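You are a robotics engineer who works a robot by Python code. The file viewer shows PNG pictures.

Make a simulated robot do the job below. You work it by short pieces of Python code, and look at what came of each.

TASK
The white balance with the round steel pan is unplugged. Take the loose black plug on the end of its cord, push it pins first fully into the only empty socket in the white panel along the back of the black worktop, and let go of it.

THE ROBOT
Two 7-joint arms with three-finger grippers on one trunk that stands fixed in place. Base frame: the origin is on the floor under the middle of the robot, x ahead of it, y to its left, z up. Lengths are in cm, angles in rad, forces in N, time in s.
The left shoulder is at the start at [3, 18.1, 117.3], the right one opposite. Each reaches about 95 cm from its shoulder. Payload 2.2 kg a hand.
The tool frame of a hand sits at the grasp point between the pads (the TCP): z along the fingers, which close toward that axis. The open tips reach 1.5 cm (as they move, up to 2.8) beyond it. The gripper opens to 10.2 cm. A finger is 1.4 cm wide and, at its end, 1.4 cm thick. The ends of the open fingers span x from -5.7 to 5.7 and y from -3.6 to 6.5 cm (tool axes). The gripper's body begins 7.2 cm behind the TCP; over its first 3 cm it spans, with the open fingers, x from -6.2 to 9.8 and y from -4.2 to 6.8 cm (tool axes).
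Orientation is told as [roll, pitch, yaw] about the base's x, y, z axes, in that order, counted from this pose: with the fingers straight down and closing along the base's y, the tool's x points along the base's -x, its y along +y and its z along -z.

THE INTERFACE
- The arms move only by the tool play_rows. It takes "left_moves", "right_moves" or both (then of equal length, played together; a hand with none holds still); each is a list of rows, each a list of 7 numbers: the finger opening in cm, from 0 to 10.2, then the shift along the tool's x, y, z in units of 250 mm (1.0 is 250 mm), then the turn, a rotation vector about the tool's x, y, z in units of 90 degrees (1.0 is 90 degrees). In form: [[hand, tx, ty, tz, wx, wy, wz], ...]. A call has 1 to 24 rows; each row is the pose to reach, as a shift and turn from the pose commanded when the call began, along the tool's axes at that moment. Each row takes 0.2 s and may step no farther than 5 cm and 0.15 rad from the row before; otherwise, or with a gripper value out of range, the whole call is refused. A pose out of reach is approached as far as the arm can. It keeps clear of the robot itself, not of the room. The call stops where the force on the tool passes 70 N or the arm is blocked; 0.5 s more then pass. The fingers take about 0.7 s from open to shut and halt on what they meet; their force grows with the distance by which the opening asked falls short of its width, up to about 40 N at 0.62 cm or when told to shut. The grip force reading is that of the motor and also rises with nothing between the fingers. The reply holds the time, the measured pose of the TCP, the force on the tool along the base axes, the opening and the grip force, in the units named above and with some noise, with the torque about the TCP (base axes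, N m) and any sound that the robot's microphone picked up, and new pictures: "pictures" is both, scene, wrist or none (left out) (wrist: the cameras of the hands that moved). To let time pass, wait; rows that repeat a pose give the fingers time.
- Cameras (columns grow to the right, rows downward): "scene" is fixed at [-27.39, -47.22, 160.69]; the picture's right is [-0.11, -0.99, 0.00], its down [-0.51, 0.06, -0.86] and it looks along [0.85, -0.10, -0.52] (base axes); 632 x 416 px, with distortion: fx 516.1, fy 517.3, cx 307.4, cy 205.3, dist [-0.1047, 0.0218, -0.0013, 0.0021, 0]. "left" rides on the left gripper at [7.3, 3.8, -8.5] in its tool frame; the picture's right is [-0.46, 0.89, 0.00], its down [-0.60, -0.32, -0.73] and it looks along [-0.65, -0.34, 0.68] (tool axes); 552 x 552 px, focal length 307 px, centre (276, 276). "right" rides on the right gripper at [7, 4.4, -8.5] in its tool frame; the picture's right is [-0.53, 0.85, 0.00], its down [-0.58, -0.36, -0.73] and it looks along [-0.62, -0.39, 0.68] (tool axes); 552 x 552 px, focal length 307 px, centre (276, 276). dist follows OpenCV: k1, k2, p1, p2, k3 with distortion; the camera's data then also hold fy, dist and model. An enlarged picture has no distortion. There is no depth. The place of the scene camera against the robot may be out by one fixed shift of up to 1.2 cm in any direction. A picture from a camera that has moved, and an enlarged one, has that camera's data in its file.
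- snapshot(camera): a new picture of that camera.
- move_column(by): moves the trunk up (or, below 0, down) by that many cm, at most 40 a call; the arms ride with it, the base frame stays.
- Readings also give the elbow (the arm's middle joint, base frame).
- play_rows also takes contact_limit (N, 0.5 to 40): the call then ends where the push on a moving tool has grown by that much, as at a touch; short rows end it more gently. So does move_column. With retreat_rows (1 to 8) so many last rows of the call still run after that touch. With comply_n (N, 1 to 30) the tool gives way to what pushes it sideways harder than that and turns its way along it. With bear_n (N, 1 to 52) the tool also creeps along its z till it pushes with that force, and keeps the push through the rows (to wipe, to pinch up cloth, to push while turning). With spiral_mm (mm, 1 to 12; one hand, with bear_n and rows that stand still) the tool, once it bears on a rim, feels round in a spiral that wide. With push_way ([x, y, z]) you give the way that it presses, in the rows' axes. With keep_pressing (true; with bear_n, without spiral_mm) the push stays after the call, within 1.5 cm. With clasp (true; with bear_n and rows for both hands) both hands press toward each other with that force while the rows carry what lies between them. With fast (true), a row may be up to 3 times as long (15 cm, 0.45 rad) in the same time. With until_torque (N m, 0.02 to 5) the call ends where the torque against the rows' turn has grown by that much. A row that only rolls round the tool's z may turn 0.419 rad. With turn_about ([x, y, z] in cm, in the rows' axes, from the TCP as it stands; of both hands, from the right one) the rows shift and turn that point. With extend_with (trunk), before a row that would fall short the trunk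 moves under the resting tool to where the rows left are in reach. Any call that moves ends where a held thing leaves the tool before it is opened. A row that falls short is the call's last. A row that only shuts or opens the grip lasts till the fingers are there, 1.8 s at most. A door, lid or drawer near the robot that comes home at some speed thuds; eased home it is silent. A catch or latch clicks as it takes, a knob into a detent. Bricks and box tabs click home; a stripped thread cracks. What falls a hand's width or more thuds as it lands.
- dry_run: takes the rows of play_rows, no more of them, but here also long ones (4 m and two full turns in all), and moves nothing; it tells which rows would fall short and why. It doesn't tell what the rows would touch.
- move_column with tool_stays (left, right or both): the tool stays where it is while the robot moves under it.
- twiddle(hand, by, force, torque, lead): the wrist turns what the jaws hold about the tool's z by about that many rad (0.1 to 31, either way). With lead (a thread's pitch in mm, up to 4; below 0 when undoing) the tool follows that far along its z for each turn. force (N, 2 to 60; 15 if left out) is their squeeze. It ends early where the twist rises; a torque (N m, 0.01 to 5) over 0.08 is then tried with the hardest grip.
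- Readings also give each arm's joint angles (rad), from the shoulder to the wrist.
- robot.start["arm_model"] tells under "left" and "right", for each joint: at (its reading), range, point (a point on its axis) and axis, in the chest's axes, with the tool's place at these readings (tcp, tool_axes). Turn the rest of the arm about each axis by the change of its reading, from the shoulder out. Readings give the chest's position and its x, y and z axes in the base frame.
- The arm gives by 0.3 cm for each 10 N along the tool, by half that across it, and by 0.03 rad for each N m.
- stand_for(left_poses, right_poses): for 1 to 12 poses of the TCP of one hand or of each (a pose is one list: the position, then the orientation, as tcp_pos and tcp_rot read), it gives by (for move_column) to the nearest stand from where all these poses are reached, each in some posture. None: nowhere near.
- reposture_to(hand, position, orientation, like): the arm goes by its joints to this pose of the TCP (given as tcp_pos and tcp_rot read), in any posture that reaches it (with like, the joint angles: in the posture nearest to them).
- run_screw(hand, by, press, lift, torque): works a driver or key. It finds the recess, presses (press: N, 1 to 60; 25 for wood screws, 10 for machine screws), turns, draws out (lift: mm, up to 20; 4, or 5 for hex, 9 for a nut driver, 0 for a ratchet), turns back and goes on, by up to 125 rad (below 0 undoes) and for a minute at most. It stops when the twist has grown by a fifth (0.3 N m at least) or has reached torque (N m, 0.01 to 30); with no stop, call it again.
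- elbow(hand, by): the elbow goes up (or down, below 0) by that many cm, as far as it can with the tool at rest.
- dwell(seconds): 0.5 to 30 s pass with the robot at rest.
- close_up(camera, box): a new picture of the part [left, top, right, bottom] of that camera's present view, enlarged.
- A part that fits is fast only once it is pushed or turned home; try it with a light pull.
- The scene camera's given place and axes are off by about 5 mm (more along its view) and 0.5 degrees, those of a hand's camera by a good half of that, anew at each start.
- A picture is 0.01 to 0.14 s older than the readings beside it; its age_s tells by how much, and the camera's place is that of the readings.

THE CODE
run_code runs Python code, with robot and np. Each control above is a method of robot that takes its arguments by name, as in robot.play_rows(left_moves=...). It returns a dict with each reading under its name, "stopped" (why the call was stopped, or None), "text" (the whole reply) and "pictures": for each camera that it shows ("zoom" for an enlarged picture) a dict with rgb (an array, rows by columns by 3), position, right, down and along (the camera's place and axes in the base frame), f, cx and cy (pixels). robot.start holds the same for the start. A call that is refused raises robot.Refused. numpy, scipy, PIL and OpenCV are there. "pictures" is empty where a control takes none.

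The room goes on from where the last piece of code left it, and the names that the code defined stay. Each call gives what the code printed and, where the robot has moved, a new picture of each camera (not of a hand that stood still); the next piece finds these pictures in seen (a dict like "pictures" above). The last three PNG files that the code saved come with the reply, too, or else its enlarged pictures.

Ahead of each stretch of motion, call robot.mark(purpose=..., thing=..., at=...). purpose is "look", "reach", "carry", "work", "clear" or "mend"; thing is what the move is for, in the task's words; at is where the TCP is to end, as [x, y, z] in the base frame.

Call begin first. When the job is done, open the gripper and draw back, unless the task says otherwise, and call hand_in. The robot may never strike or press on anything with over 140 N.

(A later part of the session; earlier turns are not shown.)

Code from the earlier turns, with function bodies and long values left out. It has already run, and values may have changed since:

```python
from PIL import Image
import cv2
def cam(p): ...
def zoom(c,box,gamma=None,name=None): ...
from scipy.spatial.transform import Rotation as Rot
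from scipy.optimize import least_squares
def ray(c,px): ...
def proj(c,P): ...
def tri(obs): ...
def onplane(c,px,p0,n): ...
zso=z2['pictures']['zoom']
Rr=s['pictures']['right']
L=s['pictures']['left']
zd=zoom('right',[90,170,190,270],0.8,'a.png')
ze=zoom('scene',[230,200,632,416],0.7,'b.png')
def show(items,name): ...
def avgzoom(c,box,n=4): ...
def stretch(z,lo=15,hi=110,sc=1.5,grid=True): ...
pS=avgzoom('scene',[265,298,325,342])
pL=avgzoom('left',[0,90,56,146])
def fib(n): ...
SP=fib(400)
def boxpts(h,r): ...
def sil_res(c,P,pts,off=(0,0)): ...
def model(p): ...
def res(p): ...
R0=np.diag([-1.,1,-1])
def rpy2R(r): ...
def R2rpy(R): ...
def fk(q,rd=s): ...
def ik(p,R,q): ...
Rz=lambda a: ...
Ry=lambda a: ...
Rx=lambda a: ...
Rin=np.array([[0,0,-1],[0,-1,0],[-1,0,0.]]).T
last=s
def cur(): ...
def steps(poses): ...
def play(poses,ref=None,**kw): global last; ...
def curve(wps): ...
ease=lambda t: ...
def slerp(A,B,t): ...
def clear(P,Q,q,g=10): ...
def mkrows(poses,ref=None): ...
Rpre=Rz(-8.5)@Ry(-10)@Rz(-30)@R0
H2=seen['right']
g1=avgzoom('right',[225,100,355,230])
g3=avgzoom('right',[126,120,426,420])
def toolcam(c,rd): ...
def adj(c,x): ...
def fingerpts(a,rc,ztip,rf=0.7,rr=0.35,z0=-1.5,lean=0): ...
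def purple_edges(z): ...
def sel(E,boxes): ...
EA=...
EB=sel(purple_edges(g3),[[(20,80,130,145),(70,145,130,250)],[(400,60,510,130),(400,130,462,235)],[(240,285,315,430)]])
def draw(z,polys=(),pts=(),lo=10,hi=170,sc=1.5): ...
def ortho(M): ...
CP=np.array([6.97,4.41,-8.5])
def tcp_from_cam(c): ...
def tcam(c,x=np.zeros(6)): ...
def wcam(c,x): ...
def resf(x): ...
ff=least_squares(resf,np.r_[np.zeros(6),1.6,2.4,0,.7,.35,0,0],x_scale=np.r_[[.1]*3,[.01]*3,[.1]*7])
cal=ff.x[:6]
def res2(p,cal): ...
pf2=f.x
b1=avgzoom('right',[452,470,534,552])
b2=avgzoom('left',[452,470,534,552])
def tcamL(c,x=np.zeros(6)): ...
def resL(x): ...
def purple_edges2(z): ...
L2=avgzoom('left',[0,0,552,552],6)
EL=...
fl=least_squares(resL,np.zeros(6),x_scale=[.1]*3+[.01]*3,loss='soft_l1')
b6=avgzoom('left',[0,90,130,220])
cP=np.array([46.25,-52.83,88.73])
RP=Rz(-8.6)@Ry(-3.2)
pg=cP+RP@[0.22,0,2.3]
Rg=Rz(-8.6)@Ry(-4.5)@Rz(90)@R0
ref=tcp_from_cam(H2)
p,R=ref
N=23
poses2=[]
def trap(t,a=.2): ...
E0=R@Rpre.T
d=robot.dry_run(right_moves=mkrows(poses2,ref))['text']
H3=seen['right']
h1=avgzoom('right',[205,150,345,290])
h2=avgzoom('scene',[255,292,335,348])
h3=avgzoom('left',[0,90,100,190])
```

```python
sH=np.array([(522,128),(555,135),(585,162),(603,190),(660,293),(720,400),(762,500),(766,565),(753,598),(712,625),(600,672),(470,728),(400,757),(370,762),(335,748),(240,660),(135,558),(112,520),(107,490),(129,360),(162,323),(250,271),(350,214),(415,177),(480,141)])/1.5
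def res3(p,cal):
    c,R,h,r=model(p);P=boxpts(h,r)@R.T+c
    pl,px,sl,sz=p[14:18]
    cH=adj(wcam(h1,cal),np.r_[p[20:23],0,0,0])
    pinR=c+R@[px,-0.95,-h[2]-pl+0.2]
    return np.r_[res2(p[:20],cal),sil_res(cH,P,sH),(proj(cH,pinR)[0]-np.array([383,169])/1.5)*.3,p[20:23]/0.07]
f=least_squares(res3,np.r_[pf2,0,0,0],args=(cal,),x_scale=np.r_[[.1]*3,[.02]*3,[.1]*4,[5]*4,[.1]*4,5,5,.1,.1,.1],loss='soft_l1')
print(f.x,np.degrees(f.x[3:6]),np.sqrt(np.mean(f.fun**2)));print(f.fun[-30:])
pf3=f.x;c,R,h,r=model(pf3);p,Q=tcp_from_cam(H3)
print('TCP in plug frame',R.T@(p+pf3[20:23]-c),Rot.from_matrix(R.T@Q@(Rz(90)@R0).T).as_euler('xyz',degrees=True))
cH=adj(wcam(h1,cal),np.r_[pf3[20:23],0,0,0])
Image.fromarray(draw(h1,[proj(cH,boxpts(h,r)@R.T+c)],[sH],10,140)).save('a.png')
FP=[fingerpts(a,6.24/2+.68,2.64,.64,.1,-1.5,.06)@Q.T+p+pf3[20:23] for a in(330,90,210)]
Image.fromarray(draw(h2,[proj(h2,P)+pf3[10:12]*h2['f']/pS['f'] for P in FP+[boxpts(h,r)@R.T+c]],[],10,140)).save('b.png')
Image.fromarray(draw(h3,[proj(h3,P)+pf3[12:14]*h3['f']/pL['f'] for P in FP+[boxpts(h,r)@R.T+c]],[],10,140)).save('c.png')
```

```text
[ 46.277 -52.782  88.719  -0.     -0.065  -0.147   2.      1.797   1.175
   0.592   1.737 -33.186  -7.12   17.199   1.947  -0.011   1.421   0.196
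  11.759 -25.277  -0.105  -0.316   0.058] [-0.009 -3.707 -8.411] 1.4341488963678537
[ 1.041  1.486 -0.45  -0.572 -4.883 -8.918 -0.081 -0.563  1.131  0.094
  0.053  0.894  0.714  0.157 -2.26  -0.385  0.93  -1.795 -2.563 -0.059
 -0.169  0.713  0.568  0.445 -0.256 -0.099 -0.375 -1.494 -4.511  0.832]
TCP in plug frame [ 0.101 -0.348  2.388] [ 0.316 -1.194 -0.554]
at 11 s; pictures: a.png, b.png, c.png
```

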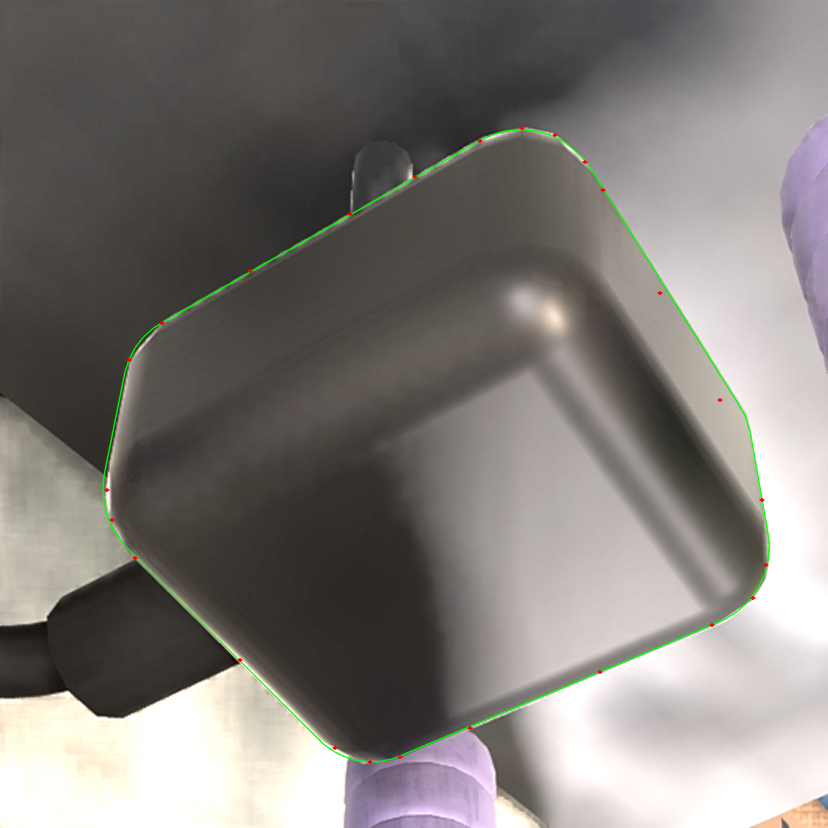

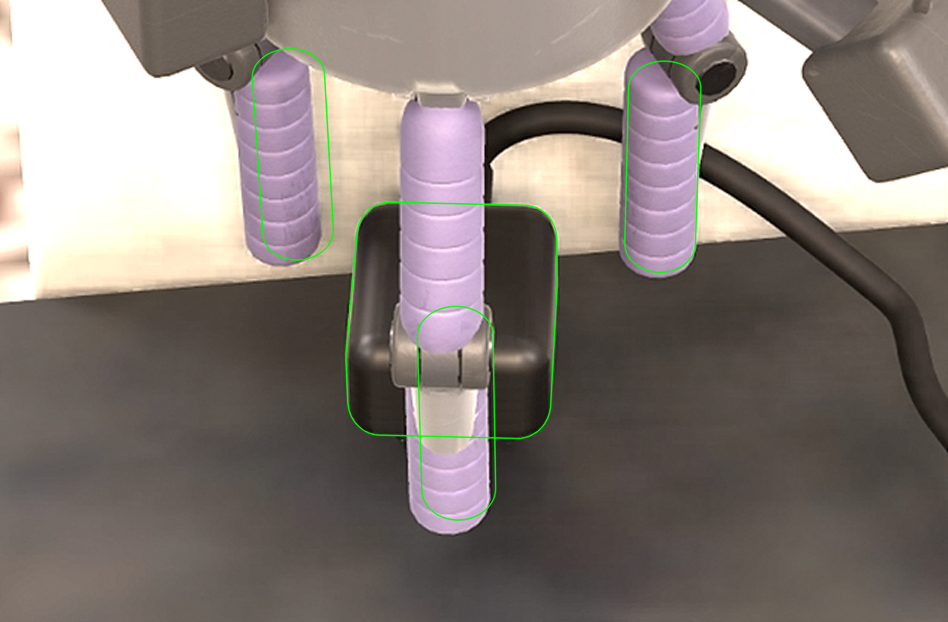

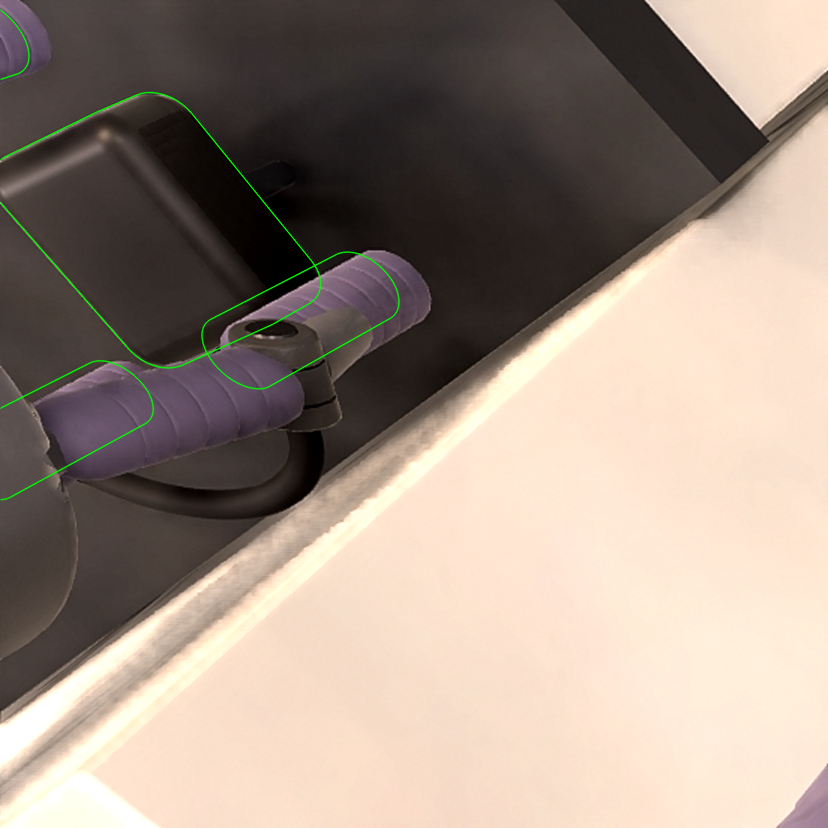

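```python
E2=sel(purple_edges(h2),[[(150,95,225,190)],[(400,95,480,195)],[(260,305,340,365)]])
E3=sel(purple_edges(h3),[[(185,155,300,205),(255,205,300,235)],[(2,2,40,58)]])
Hf=avgzoom('right',[126,120,426,420]);EH=sel(purple_edges2(Hf),[[(50,80,160,150),(105,150,160,250)],[(380,70,470,135),(380,135,428,240)]])
ok=np.ones(len(sH),bool);ok[[4,5]]=False
pT,QT=tcp_from_cam(H3)
def res4(x):
    p=x[:23];cl=x[23:29];g,zt,rf=x[29:32]
    c,R,h,r=model(p);P=boxpts(h,r)@R.T+c
    pl,px,sl,sz=p[14:18]
    cH=adj(wcam(h1,cl),np.r_[p[20:23],0,0,0]);pinR=c+R@[px,-0.95,-h[2]-pl+0.2]
    F={a:fingerpts(a,g/2+.7,zt,rf,x[36],-1.5,x[35]) for a in(330,90,210)};W={a:F[a]@QT.T+pT+p[20:23] for a in F}
    out=[res2(p[:20],cl),sil_res(cH,P,sH[ok]),(proj(cH,pinR)[0]-np.array([383,169])/1.5)*.3,p[20:23]/0.1]
    out+=[.4*sil_res(h2,W[a],e,p[10:12]*h2['f']/pS['f']) for a,e in zip((210,330,90),E2)]
    out+=[.4*sil_res(h3,W[a],e,p[12:14]*h3['f']/pL['f']) for a,e in zip((210,90),E3)]
    out+=[.4*sil_res(tcam(Hf,cl),F[a],e) for a,e in zip((330,90),EH)]
    for cc,E,gg,z,w in((Rr,EA,x[32],x[33],.5),(g3,EB,x[37],x[34],.3)):
        out+=[w*sil_res(tcam(cc,cl),fingerpts(a,gg/2+.7,z,rf,x[36],z-4.2,x[35]),e) for a,e in zip((330,90,210),E)]
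    out+=[cl[:3]/.2,cl[3:]/.004,[(zt-2.64)/.03,(g-6.3)/.1,(x[32]-10)/.1]]
    return np.concatenate(out)
x0=np.r_[pf3,cal,6.3,2.64,.68,10,1.6,2.43,0.05,.1,7.4]
f=least_squares(res4,x0,x_scale=np.r_[[.1]*3,[.02]*3,[.1]*4,[5]*4,[.1]*4,5,5,[.1]*6,[.01]*3,[.1]*9],loss='soft_l1',max_nfev=25)
print(f.x,np.sqrt(np.mean(f.fun**2)))
pf4=f.x;c,R,h,r=model(pf4);cal2=pf4[23:29]
rel=R.T@(pT+pf4[20:23]-c)
print('TCP in plug frame',rel,Rot.from_matrix(R.T@QT@(Rz(90)@R0).T).as_euler('xyz',degrees=True),cal2)
```

```text
[ 46.201 -52.631  88.927  -0.001  -0.069  -0.146   1.993   1.79    1.178
   0.593   8.789 -29.127  -0.752  21.523   1.913  -0.024   1.407   0.186
  11.094  -0.182  -0.011  -0.014   0.055   0.29    0.294  -0.085   0.002
  -0.008  -0.004   6.445   2.66    0.64   10.204   1.577   2.41    0.067
  -0.037   7.527] 0.8400962487146175
TCP in plug frame [ 0.242 -0.175  2.166] [ 0.337 -0.965 -0.596] [ 0.29   0.294 -0.085  0.002 -0.008 -0.004]
at 11 s; pictures: 096_zoom.png, 097_zoom.png, 098_zoom.png
```

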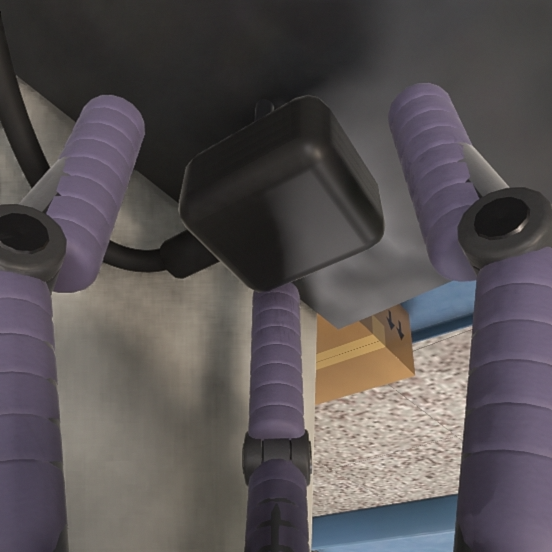

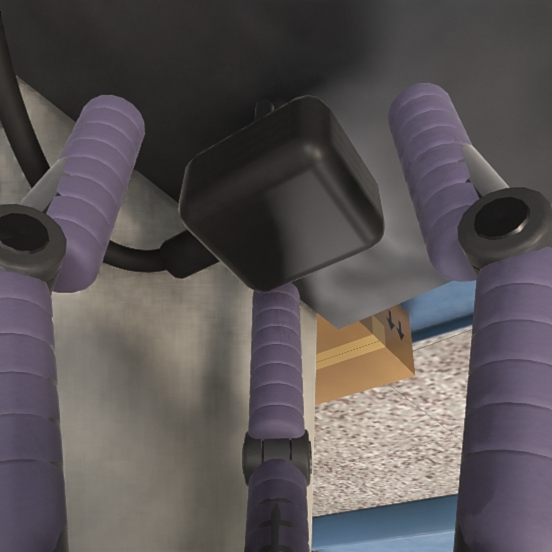

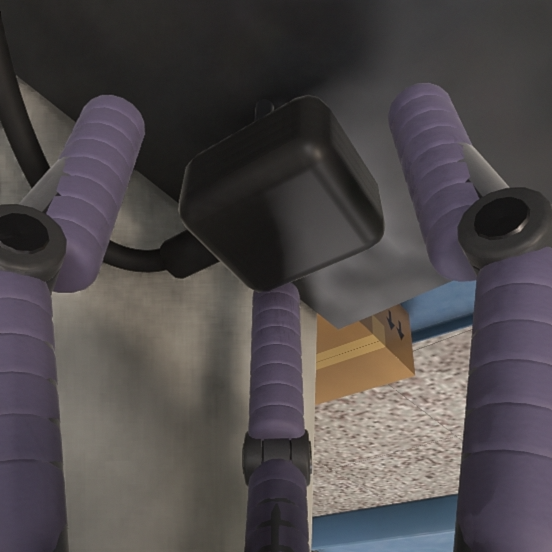

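```python
ref=(pT,QT)
pg2=pT+R@[0.02,0.18,0.03];Qg2=R@Rz(0.5)@R.T@QT
robot.mark(purpose='reach',thing='loose black plug',at=[float(a) for a in pg2])
play([(pg2,Qg2,5.6),(pg2,Qg2,4.8),(pg2,Qg2,0),(pg2,Qg2,0)],ref)
k1=avgzoom('right',[195,140,355,300]);Image.fromarray(stretch(k1,10,150,1.5)).save('a.png')
k2=avgzoom('scene',[255,292,335,348]);Image.fromarray(stretch(k2,10,140,1.5)).save('b.png')
k3=avgzoom('left',[0,90,70,160]);Image.fromarray(stretch(k3,0,120,1.5)).save('c.png')
```

```text
time_s: 12.4
right_tcp_pos: [46.32, -52.34, 91.07]
right_tcp_rot: [-0.081, 0.003, 1.422]
right_force: [-0.1, -0.2, 0.6]
right_mean force: [-0.42, -0.54, -0.12]
right_torque: [0.03, 0.02, -0.02]
right_gripper_width: 3.97
right_finger_force: 38.9
right_joint angles: [0.672, 0.394, 0.415, 1.442, -0.394, 0.63, -1.82]
right_elbow: [21.29, -41.29, 138.11]
right joints allow a turn about the tool's z of: [4.887, -1.047]
trunk travel left (down, up): [-25.7, 28.3]
chest position: [0.37, -0.34, 117.05]
chest axes: [[1.0, 0.0, -0.0032], [0.0, 1.0, 0.0023], [0.0032, -0.0023, 1.0]]
at 12 s; pictures: scene, right, a.png, b.png, c.png
```

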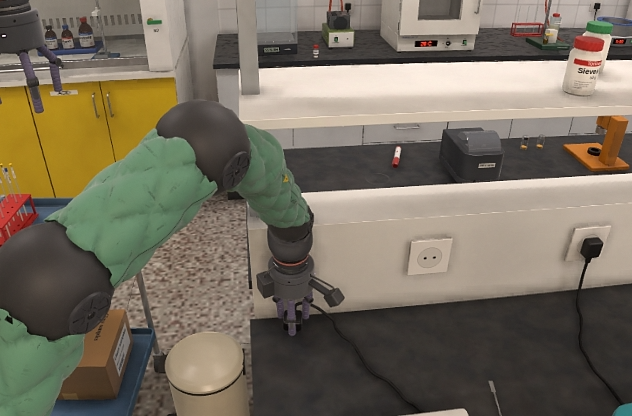

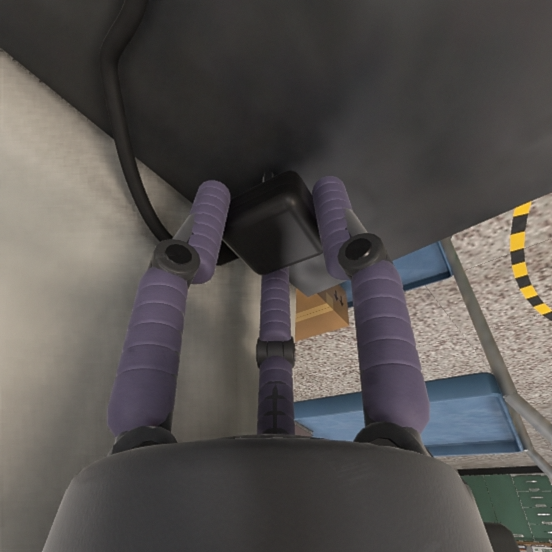

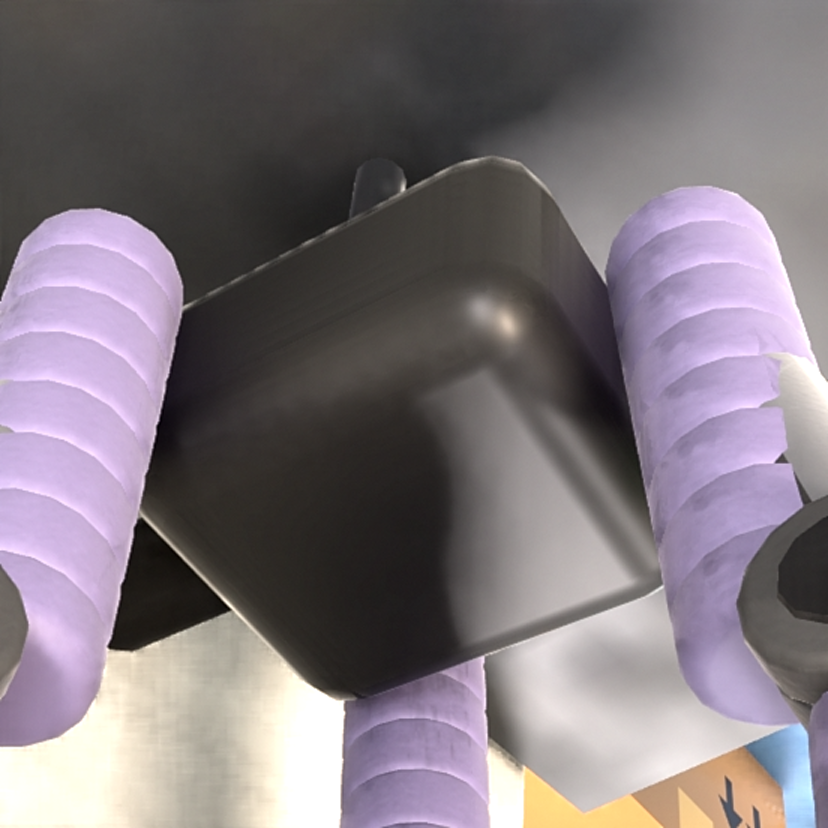

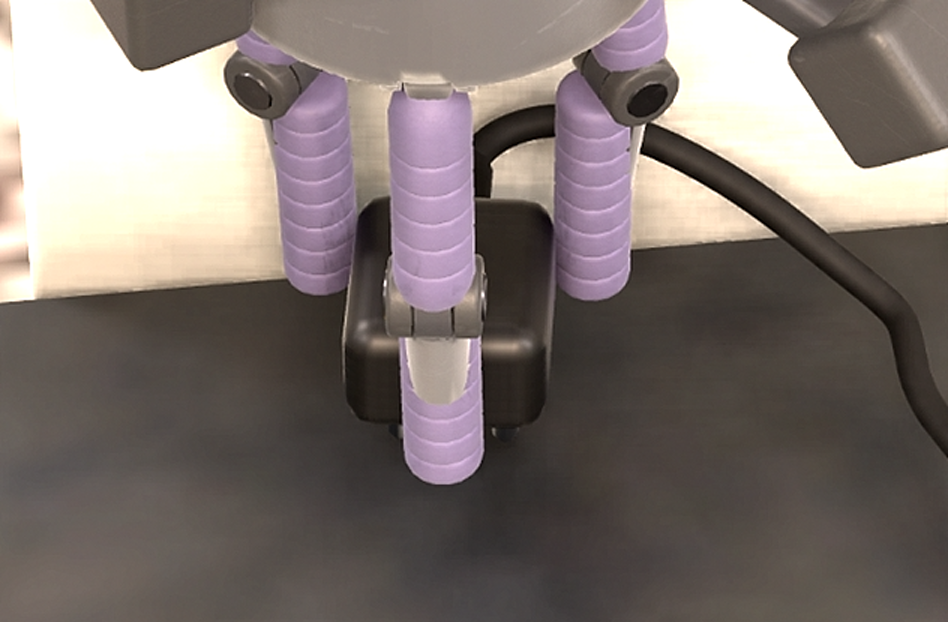

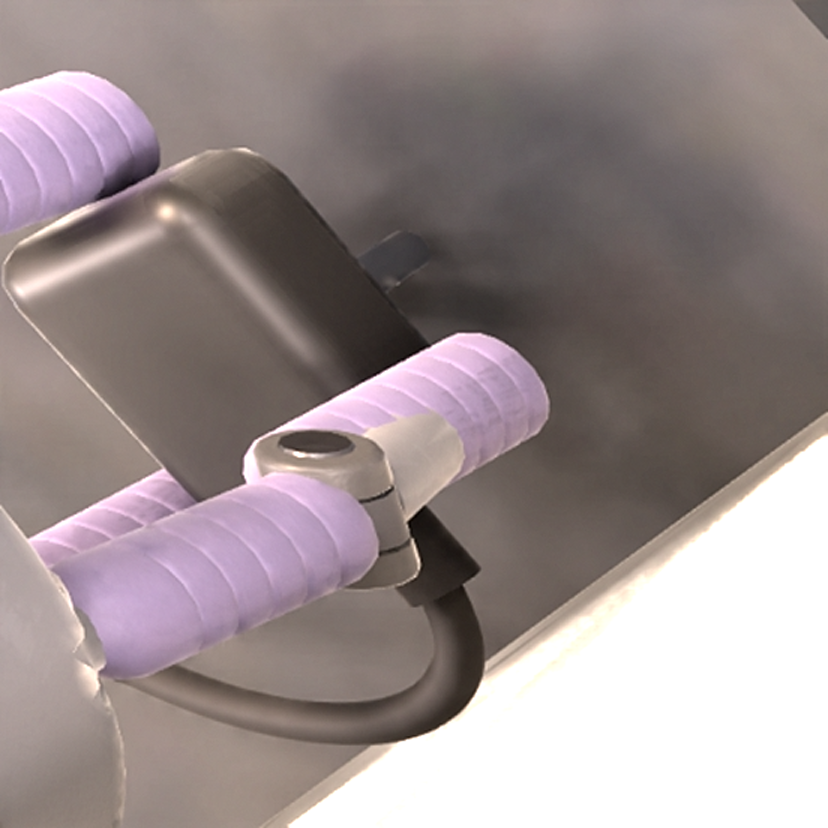

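```python
rd4=last;H4=seen['right'];pT,QT=tcp_from_cam(H4);print(pT,R2rpy(QT))
hP=pf4[6:9];rP=pf4[9];PL=pf4[14];BP=boxpts(hP,rP)
s1=np.array([(185,305),(260,265),(348,220),(408,189),(450,167),(490,156),(525,166),(552,193),(580,240),(604,280),(655,590),(580,620),(490,655),(400,688),(355,699),(318,688),(290,668),(230,607),(150,524)])/1.5
s2=np.array([(372,200),(356,218),(346,290),(343,345),(347,400),(360,419),(390,423),(500,425),(530,420),(546,398),(551,340),(553,230),(540,205),(510,198)])/1.5
s3=np.array([(200,153),(240,148),(280,168),(355,257),(425,340),(190,495),(110,408),(20,312),(3,275),(20,240),(80,208)])/1.5
def res5(x):
    c=x[:3];R=Rot.from_euler('xyz',x[3:6]).as_matrix();P=BP@R.T+c
    cH=adj(wcam(k1,cal2),np.r_[x[6:9],0,0,0]);oS=pf4[10:12]*k2['f']/pS['f'];oL=pf4[12:14]*k3['f']/pL['f']
    pinL=c+R@[0,0.95,-hP[2]-PL+0.2];pinR=c+R@[0,-0.95,-hP[2]-PL+0.2];st=c+R@[hP[0]+pf4[16],0,pf4[17]]
    return np.r_[sil_res(cH,P,s1),.6*sil_res(k2,P,s2,oS),.6*sil_res(k3,P,s3,oL),.5*(proj(cH,pinR)[0]-np.array([379,184])/1.5),.4*(proj(k3,pinL)[0]+oL-np.array([408,251])/1.5),.4*(proj(k3,st)[0]+oL-np.array([447,588])/1.5),.4*(proj(k2,pinR)[0]+oS-np.array([505,430])/1.5),(x[6:9]-pf4[20:23])/.04]
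f5=least_squares(res5,np.r_[pf4[:6],pf4[20:23]],x_scale=[.1]*3+[.02]*3+[.1]*3,loss='soft_l1')
print(f5.x,np.degrees(f5.x[3:6]),np.sqrt(np.mean(f5.fun**2)));print(f5.fun)
Rw=Rot.from_euler('xyz',f5.x[3:6]).as_matrix()
cT=QT.T@(f5.x[:3]-pT-f5.x[6:9]);RT=QT.T@Rw
print('plug in tool',cT,Rot.from_matrix(RT.T@(Rz(90)@R0).T).as_euler('xyz',degrees=True))
for a in(90,210,330):
    F=(fingerpts(a,2.1+.7,2.79,.68,.05)-cT)@RT;print(a,'tip short of face',F[:,2].min()+hP[2],F[-72:].mean(0))
off=pf4[10:12]*zso['f']/pS['f']
zt=pf4[2]-hP[2]-PL;print('table',zt)
print('panel',[onplane(wcam(g1,cal2),np.array(a)/1.5,[0,0,zt],[0,0,1]) for a in[(825,135),(460,826)]],onplane(wcam(g3,cal2),np.array([195,826])/1.5,[0,0,zt],[0,0,1]),[onplane(wcam(zd,cal2),a,[0,0,zt],[0,0,1]) for a in[(528,0),(335,130)]])
print('hole',tri([(zso,np.array((282,225.5))-off),(wcam(zd,cal2),(234,312))]))
for a in[(282,225.5),(340.5,221.5)]: print(onplane(zso,np.array(a)-off,[49.9,0,0],[1,0,0]))
```

```text
[ 46.321 -52.582  91.057] [-0.081  0.001  1.423]
[ 46.406 -52.592  88.951   0.001  -0.009  -0.155   0.032   0.005   0.156] [ 0.049 -0.544 -8.902] 0.7588764950768953
[ 0.261  0.698  0.069 -0.172 -0.164  0.081  0.117  0.2   -0.117 -0.29
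 -1.275  0.135  1.481  1.574 -0.552 -2.558  0.033  0.282 -0.161 -0.19
  0.419  0.852 -0.205 -0.444  0.065 -0.454 -1.012 -0.948  0.083  0.357
 -0.357 -0.031  0.174 -0.337 -0.464  0.182 -0.156 -0.278 -0.426 -0.415
  0.105 -0.661  0.601  0.256 -0.132 -1.612  1.001 -0.601  0.31   0.387
 -0.054 -0.476  1.09   0.468  2.544]
plug in tool [0.005 0.129 2.259] [-0.11  -4.098  0.463]
90 tip short of face 0.41281573588565157 [-2.626 -0.017 -0.72 ]
210 tip short of face 0.70832544426628 [ 1.543  2.441 -0.425]
330 tip short of face 0.717588348253307 [ 1.582 -2.408 -0.416]
table 85.83552669100455
panel [array([ 50.831, -50.421,  85.836]), array([ 50.902, -59.768,  85.836])] [  51.24  -115.771   85.836] [array([ 51.095, -70.298,  85.836]), array([ 51.076, -80.409,  85.836])]
hole (array([ 50.286, -79.245,  98.736]), array([0.066, 0.066]))
[ 49.9   -79.121  99.105]
[ 49.9   -81.025  99.097]
at 12 s; pictures: none, as the robot has not moved
```

```python
sock=np.array([50.2,-80.17,98.85]);TIP=hP[2]+PL
def tcp_for(c,Rp):
    Q=Rp@RT.T;return np.array(c)-Q@cT,Q
ref=(pT,QT);c0=pT+QT@cT;Rs=QT@RT
cend=sock-[TIP+3,0,0]
cv=curve([c0,[45.6,-53.0,92.8],[43.2,-59,97.5],[42,-70,99.3],[42.7,-78,99],cend])
E0=(Rz(-8.9)).T@Rs
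N=24;poses3=[];q=np.array(last['right_joint angles'])
for i in range(1,N+1):
    t=trap(i/N,.055);u=trap(i/N,.13)
    Rp=Ry(-90*t)@Rz(-8.9-171.1*t)@slerp(E0,np.eye(3),t)
    P,Q=tcp_for(cv(u),Rp);poses3.append((P,Q,0))
    q,e=ik(P,Q,q)
    bump=max((P+Q@[x,y,-7.8])[0] for x,y in((-5.5,4.25),(-6.2,2.5)))
    print(i,cv(u),round(bump,1),P+Q@CP,clear(P,Q,q,4),fk(q)[2][5])
print(steps(poses3)[1:].max(0))
d=robot.dry_run(right_moves=mkrows(poses3,ref))['text'];print(d)
print('spatula',onplane(ze,(402,345),[0,0,86],[0,0,1]))
if d.startswith('every'):
    robot.mark(purpose='carry',thing='loose black plug',at=[float(a) for a in poses3[-1][0]])
    play(poses3,ref)
print(poses3[-1][0],R2rpy(poses3[-1][1]))
```

```text
1 [ 46.332 -52.594  89.064] 44.2 [ 39.662 -58.405  99.278] {'shelf': np.float64(4.1), 'panel': np.float64(0.9)} [ 43.825 -52.199 114.045]
2 [ 46.205 -52.591  89.867] 44.3 [ 38.194 -57.549  99.555] {'shelf': np.float64(4.7), 'panel': np.float64(1.5)} [ 42.116 -51.969 114.634]
3 [ 45.976 -52.652  91.173] 44.3 [ 36.736 -56.64  100.191] {'shelf': np.float64(5.5), 'panel': np.float64(1.6)} [ 40.289 -51.805 115.616]
4 [ 45.633 -52.958  92.683] 44.2 [ 35.349 -55.907 100.938] {'shelf': np.float64(6.4), 'panel': np.float64(1.8)} [ 38.399 -51.904 116.705]
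5 [ 45.194 -53.647  94.001] 43.9 [ 34.064 -55.507 101.435] {'shelf': np.float64(7.2), 'panel': np.float64(2.2)} [ 36.469 -52.405 117.514]
6 [ 44.687 -54.683  95.122] 43.5 [ 32.911 -55.423 101.709] {'shelf': np.float64(8.4), 'panel': np.float64(2.7)} [ 34.527 -53.278 118.042]
7 [ 44.156 -55.979  96.066] 43.1 [ 31.933 -55.588 101.816] {'shelf': np.float64(9.9), 'panel': np.float64(3.3)} [ 32.616 -54.439 118.314]
8 [ 43.645 -57.447  96.852] 42.5 [ 31.165 -55.932 101.806] {'shelf': np.float64(11.4), 'panel': np.float64(3.9)} [ 30.781 -55.801 118.354]
9 [ 43.2 -59.   97.5] 41.9 [ 30.635 -56.386 101.731] {'shelf': np.float64(12.9), 'panel': np.float64(4.6)} [ 29.067 -57.276 118.183]
10 [ 42.854 -60.563  98.029] 41.3 [ 30.357 -56.898 101.632] {'shelf': np.float64(14.3), 'panel': np.float64(5.1)} [ 27.508 -58.792 117.825]
11 [ 42.598 -62.128  98.451] 40.7 [ 30.294 -57.474 101.543] {'shelf': np.float64(15.7), 'panel': np.float64(5.6)} [ 26.097 -60.34  117.293]
12 [ 42.413 -63.699  98.775] 40.0 [ 30.4   -58.139 101.486] {'shelf': np.float64(17.0), 'panel': np.float64(6.1)} [ 24.813 -61.927 116.597]
13 [ 42.279 -65.284  99.012] 39.3 [ 30.621 -58.912 101.481] {'shelf': np.float64(18.3), 'panel': np.float64(6.5)} [ 23.639 -63.558 115.747]
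14 [ 42.177 -66.886  99.172] 38.5 [ 30.908 -59.813 101.536] {'shelf': np.float64(19.5), 'panel': np.float64(6.9)} [ 22.555 -65.236 114.754]
15 [ 42.087 -68.512  99.265] 37.8 [ 31.209 -60.861 101.657] {'shelf': np.float64(20.8), 'panel': np.float64(7.1)} [ 21.547 -66.966 113.626]
16 [ 41.989 -70.168  99.301] 37.1 [ 31.474 -62.07  101.841] {'shelf': np.float64(21.9), 'panel': np.float64(7.2)} [ 20.597 -68.752 112.373]
17 [ 41.886 -71.85   99.291] 36.2 [ 31.679 -63.444 102.08 ] {'shelf': np.float64(22.9), 'panel': np.float64(7.2)} [ 19.712 -70.587 111.006]
18 [ 41.84  -73.529  99.244] 35.4 [ 31.867 -64.962 102.362] {'shelf': np.float64(23.9), 'panel': np.float64(7.3)} [ 18.962 -72.44  109.535]
19 [ 41.929 -75.173  99.17 ] 34.7 [ 32.095 -66.591 102.668] {'shelf': np.float64(24.7), 'panel': np.float64(7.3)} [ 18.429 -74.274 107.972]
20 [ 42.228 -76.748  99.081] 34.3 [ 32.43  -68.298 102.98 ] {'shelf': np.float64(25.4), 'panel': np.float64(7.1)} [ 18.197 -76.053 106.33 ]
21 [ 42.81  -78.217  98.985] 34.2 [ 32.94  -70.045 103.275] {'shelf': np.float64(25.7), 'panel': np.float64(6.7)} [ 18.345 -77.735 104.622]
22 [ 43.492 -79.316  98.91 ] 34.3 [ 33.443 -71.564 103.547] {'shelf': np.float64(26.1), 'panel': np.float64(6.1)} [ 18.699 -79.055 102.879]
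23 [ 43.952 -79.957  98.865] 34.4 [ 33.639 -72.733 103.768] {'shelf': np.float64(26.6), 'panel': np.float64(5.9)} [ 18.95  -79.909 101.186]
24 [ 44.109 -80.17   98.85 ] 34.4 [ 33.67  -73.185 103.834] {'shelf': np.float64(26.8), 'panel': np.float64(5.8)} [ 19.053 -80.206 100.511]
[1.755 0.149]
every row is in reach
spatula [ 29.952 -87.531  86.   ]
time_s: 17.7
right_tcp_pos: [41.99, -80.05, 98.8]
right_tcp_rot: [1.499, -0.006, -1.571]
right_force: [-0.1, -0.1, -1.4]
right_torque: [-0.04, 0.0, 0.02]
right_gripper_width: 3.97
right_finger_force: 38.8
right_joint angles: [1.326, 0.833, 0.319, 0.85, 1.623, 1.299, -0.791]
right_elbow: [10.81, -53.54, 122.07]
right joints allow a turn about the tool's z of: [3.84, -2.269]
trunk travel left (down, up): [-25.7, 28.3]
chest position: [0.32, -0.4, 117.08]
chest axes: [[1.0, 0.0, -0.0027], [0.0, 1.0, 0.0033], [0.0027, -0.0033, 1.0]]
[ 41.846 -80.179  98.883] [ 1.499 -0.008 -1.569]
at 18 s; pictures: scene, right
```

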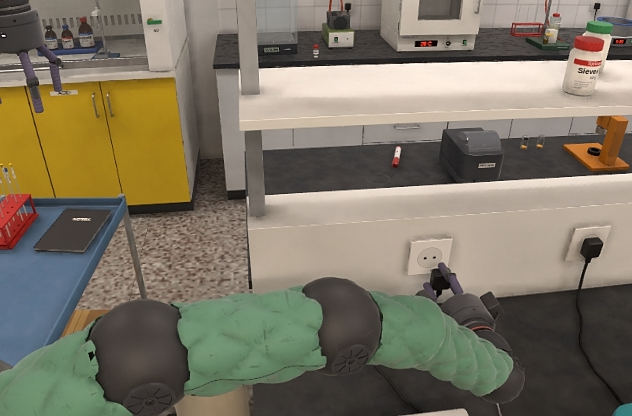

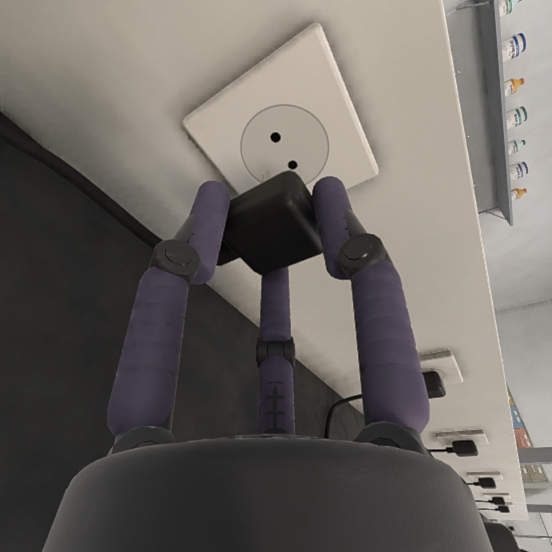

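```python
rd5=last;H5=seen['right'];pT,QT=tcp_from_cam(H5);print(pT,R2rpy(QT))
m1=avgzoom('right',[195,140,355,300]);Image.fromarray(stretch(m1,0,190,1.5)).save('a.png')
m2=avgzoom('right',[170,10,390,230]);Image.fromarray(stretch(m2,40,220,1.5)).save('b.png')
m3=avgzoom('scene',[385,230,495,305]);Image.fromarray(stretch(m3,0,190,1.5)).save('c.png')
```

```text
[ 41.709 -80.223  98.874] [ 1.498 -0.007 -1.571]
at 18 s; pictures: a.png, b.png, c.png
```

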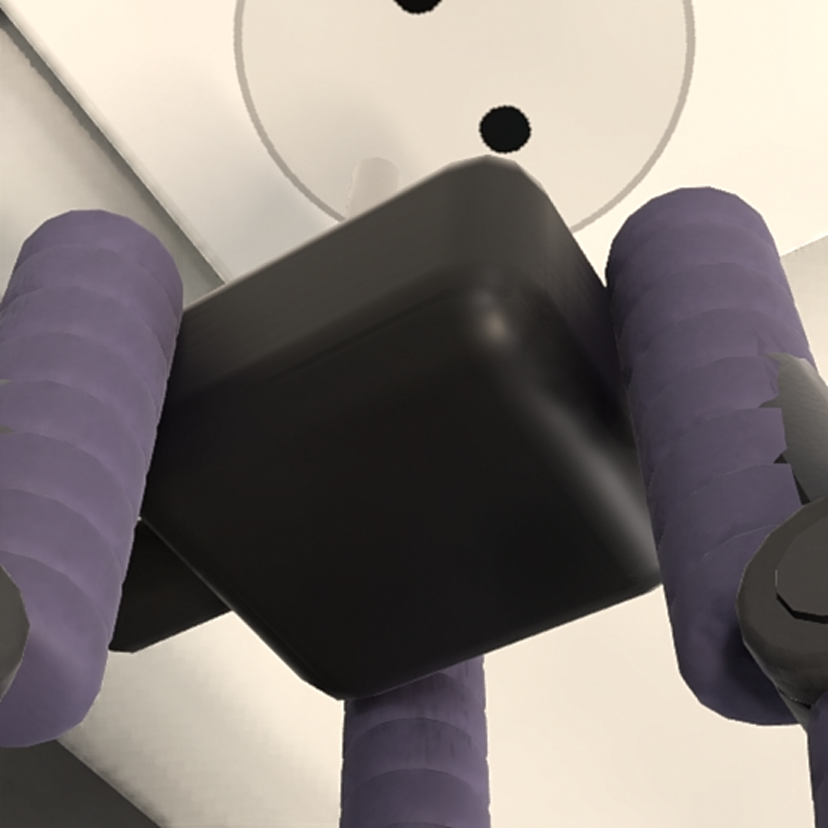

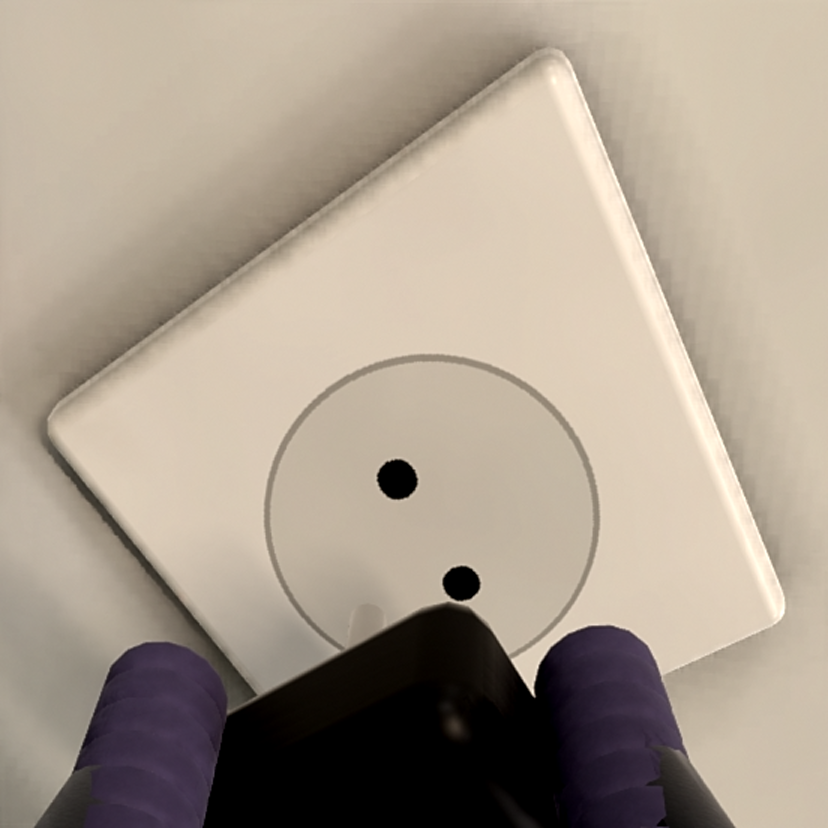

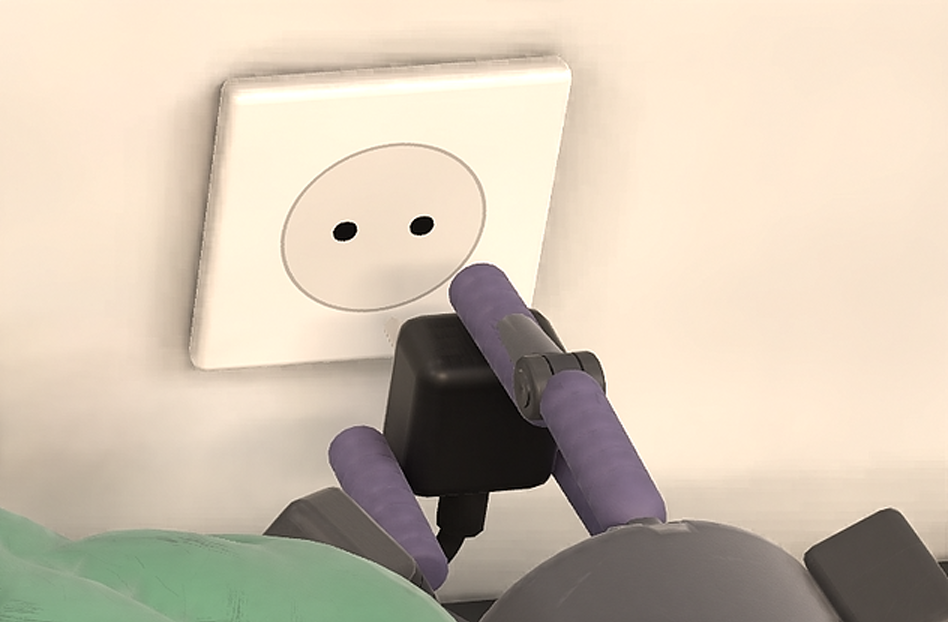

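```python
def blob(z,guess,rad):
    g=z['rgb'].mean(2);u,v=guess;yy,xx=np.mgrid[:g.shape[0],:g.shape[1]]
    m=(xx+.5-u)**2+(yy+.5-v)**2<rad**2;bg=np.percentile(g[m],90);lo_=g[m].min()
    w=((bg-g)/(bg-lo_)).clip(0,1)*m;w[w<.15]=0
    return np.array([(w*(xx+.5)).sum(),(w*(yy+.5)).sum()])/w.sum()
hh=[blob(m2,np.array(a)/1.5,r) for a,r in(((397.5,479.5),17),((461.5,582),13.6))];hs=[blob(m3,np.array(a)/1.5,12) for a in((345,231),(422,225.5))]
print(hh,hs)
from scipy.ndimage import map_coordinates
def ringpts(z,c,a,b,angs,wid=14):
    g=cv2.GaussianBlur(z['rgb'].mean(2),(0,0),1);out=[]
    for t in np.radians(angs):
        d=np.array([np.cos(t),np.sin(t)]);r0=1/np.hypot(d[0]/a,d[1]/b);rr=np.arange(r0-wid,r0+wid,.1);P=np.array(c)+rr[:,None]*d
        v=map_coordinates(g,[P[:,1]-.5,P[:,0]-.5],order=3);out.append(P[v.argmin()])
    return np.array(out)
rh=ringpts(m2,np.array([432,515])/1.5,110,106,np.arange(135,400,10),8);rs=ringpts(m3,np.array([383.5,227])/1.5,67,55,np.arange(60,370,10),9)
t1=np.array([(185,309),(260,268),(345,223),(400,194),(450,168),(487,155),(522,166),(548,195),(578,240),(604,284),(655,589),(580,620),(490,654),(400,686),(350,699),(315,688),(288,667),(230,610),(145,522)])/1.5
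t2=np.array([(403,322),(425,314),(445,313),(395,350),(389,395),(384,432),(412,489),(430,497),(500,492),(535,487),(551,472),(545,316),(560,340)])/1.5
def res6(x):
    c=x[:3];R=Rot.from_rotvec(x[3:6]).as_matrix()@Rin;P=BP@R.T+c
    sc=x[6:9];Rk=Rot.from_rotvec(x[9:12]).as_matrix();oS=x[12:14];rr=x[14];sp=x[15]
    c1=wcam(m1,cal2);c2=wcam(m2,cal2);Hs=[sc+Rk@[0,sp,0],sc-Rk@[0,sp,0]]
    pin=c+R@[0,-0.95,-TIP+.2];st=c+R@[hP[0]+pf4[16],0,pf4[17]]
    r1=[(np.linalg.norm(onplane(c2,a,sc,Rk[:,0])-sc)-rr)*45 for a in rh];r2=[(np.linalg.norm(onplane(m3,a-oS,sc,Rk[:,0])-sc)-rr)*27 for a in rs]
    return np.r_[sil_res(c1,P,t1),sil_res(m3,P,t2,oS),.7*(proj(c1,pin)[0]-np.array([375,183])/1.5),2*(proj(c2,Hs)-hh).ravel(),2*(proj(m3,Hs)+oS-hs).ravel(),r1,r2,x[9:12]/.01,(sp-.95)/.005,.5*(proj(m3,st)[0]+oS-np.array([461,528])/1.5)]
f6=least_squares(res6,np.r_[pT+QT@cT,0,0,0,sock,0,0,0,pf4[10:12]*m3['f']/pS['f'],2.5,.95],x_scale=[.1]*3+[.02]*3+[.1]*3+[.02]*3+[3,3,.1,.1],loss='soft_l1')
x=f6.x;print(x,np.degrees(x[3:6]),np.degrees(x[9:12]),np.sqrt(np.mean(f6.fun**2)));print(f6.fun[:44],f6.fun[-6:])
Rw=Rot.from_rotvec(x[3:6]).as_matrix()@Rin
print('pin mid',x[:3]+Rw@[0,0,-TIP],'socket',x[6:9]);print('old model pin mid',pT+QT@(cT+RT@[0,0,-TIP]))
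cT2=QT.T@(x[:3]-pT);RT2=QT.T@Rw;print(cT2,Rot.from_matrix(RT2.T@(Rz(90)@R0).T).as_euler('xyz',degrees=True))
def pinpts(sg): return np.vstack([SP*.2+[0,sg*.95,-TIP+.2],SP*.2+[0,sg*.95,-hP[2]]])
Image.fromarray(draw(m1,[proj(wcam(m1,cal2),P@Rw.T+x[:3]) for P in(BP,pinpts(-1))],[],0,200)).save('a.png')
Image.fromarray(draw(m3,[proj(m3,P@Rw.T+x[:3])+x[12:14] for P in(BP,pinpts(-1))],[],0,230)).save('b.png')
```

```text
[array([264.939, 319.688]), array([307.659, 389.005])] [array([230.119, 154.333]), array([281.275, 150.526])]
[ 44.015 -80.257  98.811  -0.003   0.016   0.     50.174 -80.085  99.113
  -0.001   0.005   0.001   7.675 -12.037   2.472   0.949] [-0.166  0.893  0.001] [-0.057  0.26   0.041] 1.6910659203185723
[ 0.184  0.598  0.205 -0.119 -0.626  1.584  0.649 -0.916  0.375 -0.254
 -0.379  1.085  0.904 -0.524 -1.589 -1.508  0.784  1.662  0.859  0.564
  0.661  0.315 -0.465 -0.831 -1.087 -2.244  0.448  0.859 -0.151 -0.027
  0.833  1.062 -0.317 -0.02  -0.193 -0.089 -0.068  0.211  0.574  0.139
  0.414  0.318 -0.232 -0.158] [-0.099  0.453  0.072 -0.102 -0.775 -1.819]
pin mid [ 47.106 -80.257  98.763] socket [ 50.174 -80.085  99.113]
old model pin mid [ 47.063 -80.224  98.835]
[-0.033  0.105  2.304] [ 0.003 -3.258  0.222]
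at 18 s; pictures: a.png, b.png
```

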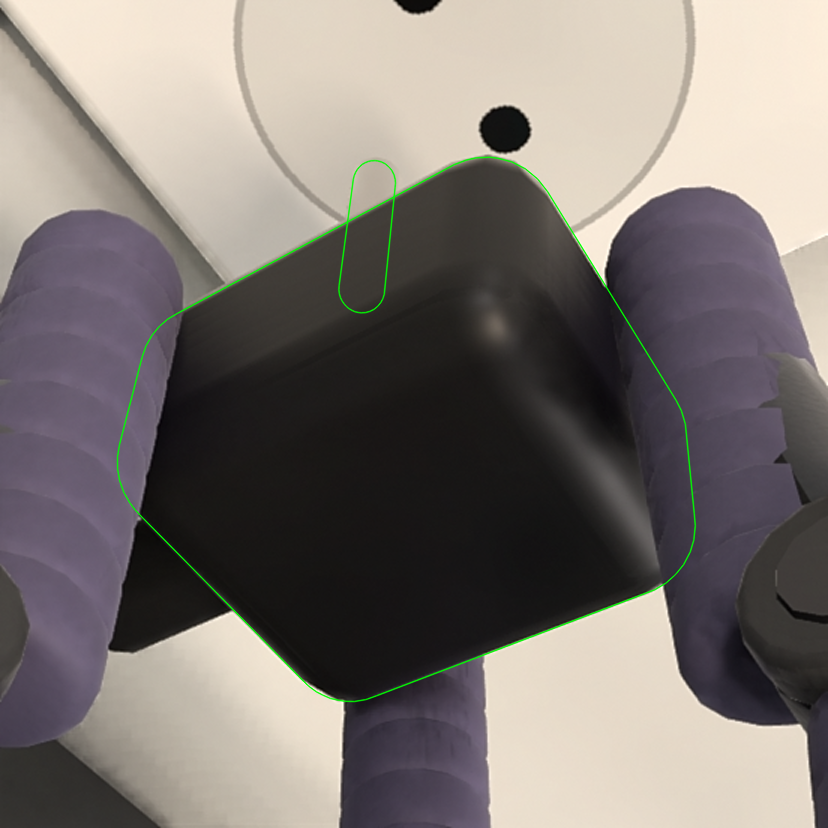

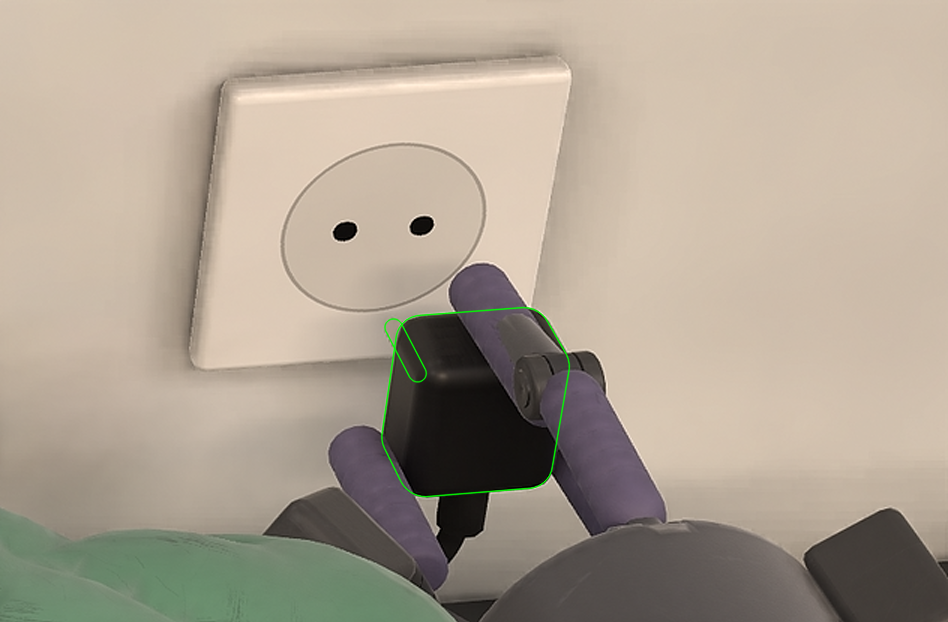

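```python
cT,RT=cT2,RT2;sock=x[6:9].copy();x6=x.copy()
Rgoal=Ry(0.15)@Rin
P,Q=tcp_for(sock-[TIP+0.6,0,0],Rgoal);ref=(pT,QT)
poses4=[(pT+(P-pT)*np.array([ease(i/6),ease(i/4),ease(i/4)]),slerp(QT,Q,ease(i/4)),0) for i in range(1,7)]
robot.mark(purpose='carry',thing='loose black plug',at=[float(a) for a in P])
play(poses4,ref,contact_limit=6)
n1=avgzoom('right',[195,110,355,270]);Image.fromarray(stretch(n1,20,210,1.5)).save('a.png')
n2=avgzoom('right',[240,140,300,200]);Image.fromarray(stretch(n2,20,210,1.5)).save('b.png')
n3=avgzoom('scene',[395,232,475,288]);Image.fromarray(stretch(n3,0,220,1.5)).save('c.png')
print(P,R2rpy(Q));pT,QT=tcp_from_cam(n1);print(pT,R2rpy(QT))
```

```text
time_s: 19.4
right_tcp_pos: [44.36, -79.94, 99.03]
right_tcp_rot: [1.511, -0.001, -1.57]
right_force: [-0.8, -1.5, -0.8]
right_torque: [-0.04, 0.03, 0.0]
right_gripper_width: 3.97
right_finger_force: 38.7
right_joint angles: [1.29, 0.855, 0.309, 0.826, 1.644, 1.276, -0.775]
right_elbow: [12.02, -53.36, 121.77]
right joints allow a turn about the tool's z of: [3.665, -2.443]
trunk travel left (down, up): [-25.7, 28.3]
chest position: [0.33, -0.4, 117.08]
chest axes: [[1.0, 0.0, -0.0028], [0.0, 1.0, 0.0033], [0.0028, -0.0033, 1.0]]
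[ 44.176 -80.051  99.146] [ 1.511 -0.004 -1.571]
[ 44.316 -79.973  99.167] [ 1.511 -0.    -1.57 ]
at 19 s; pictures: scene, right, a.png, b.png, c.png
```

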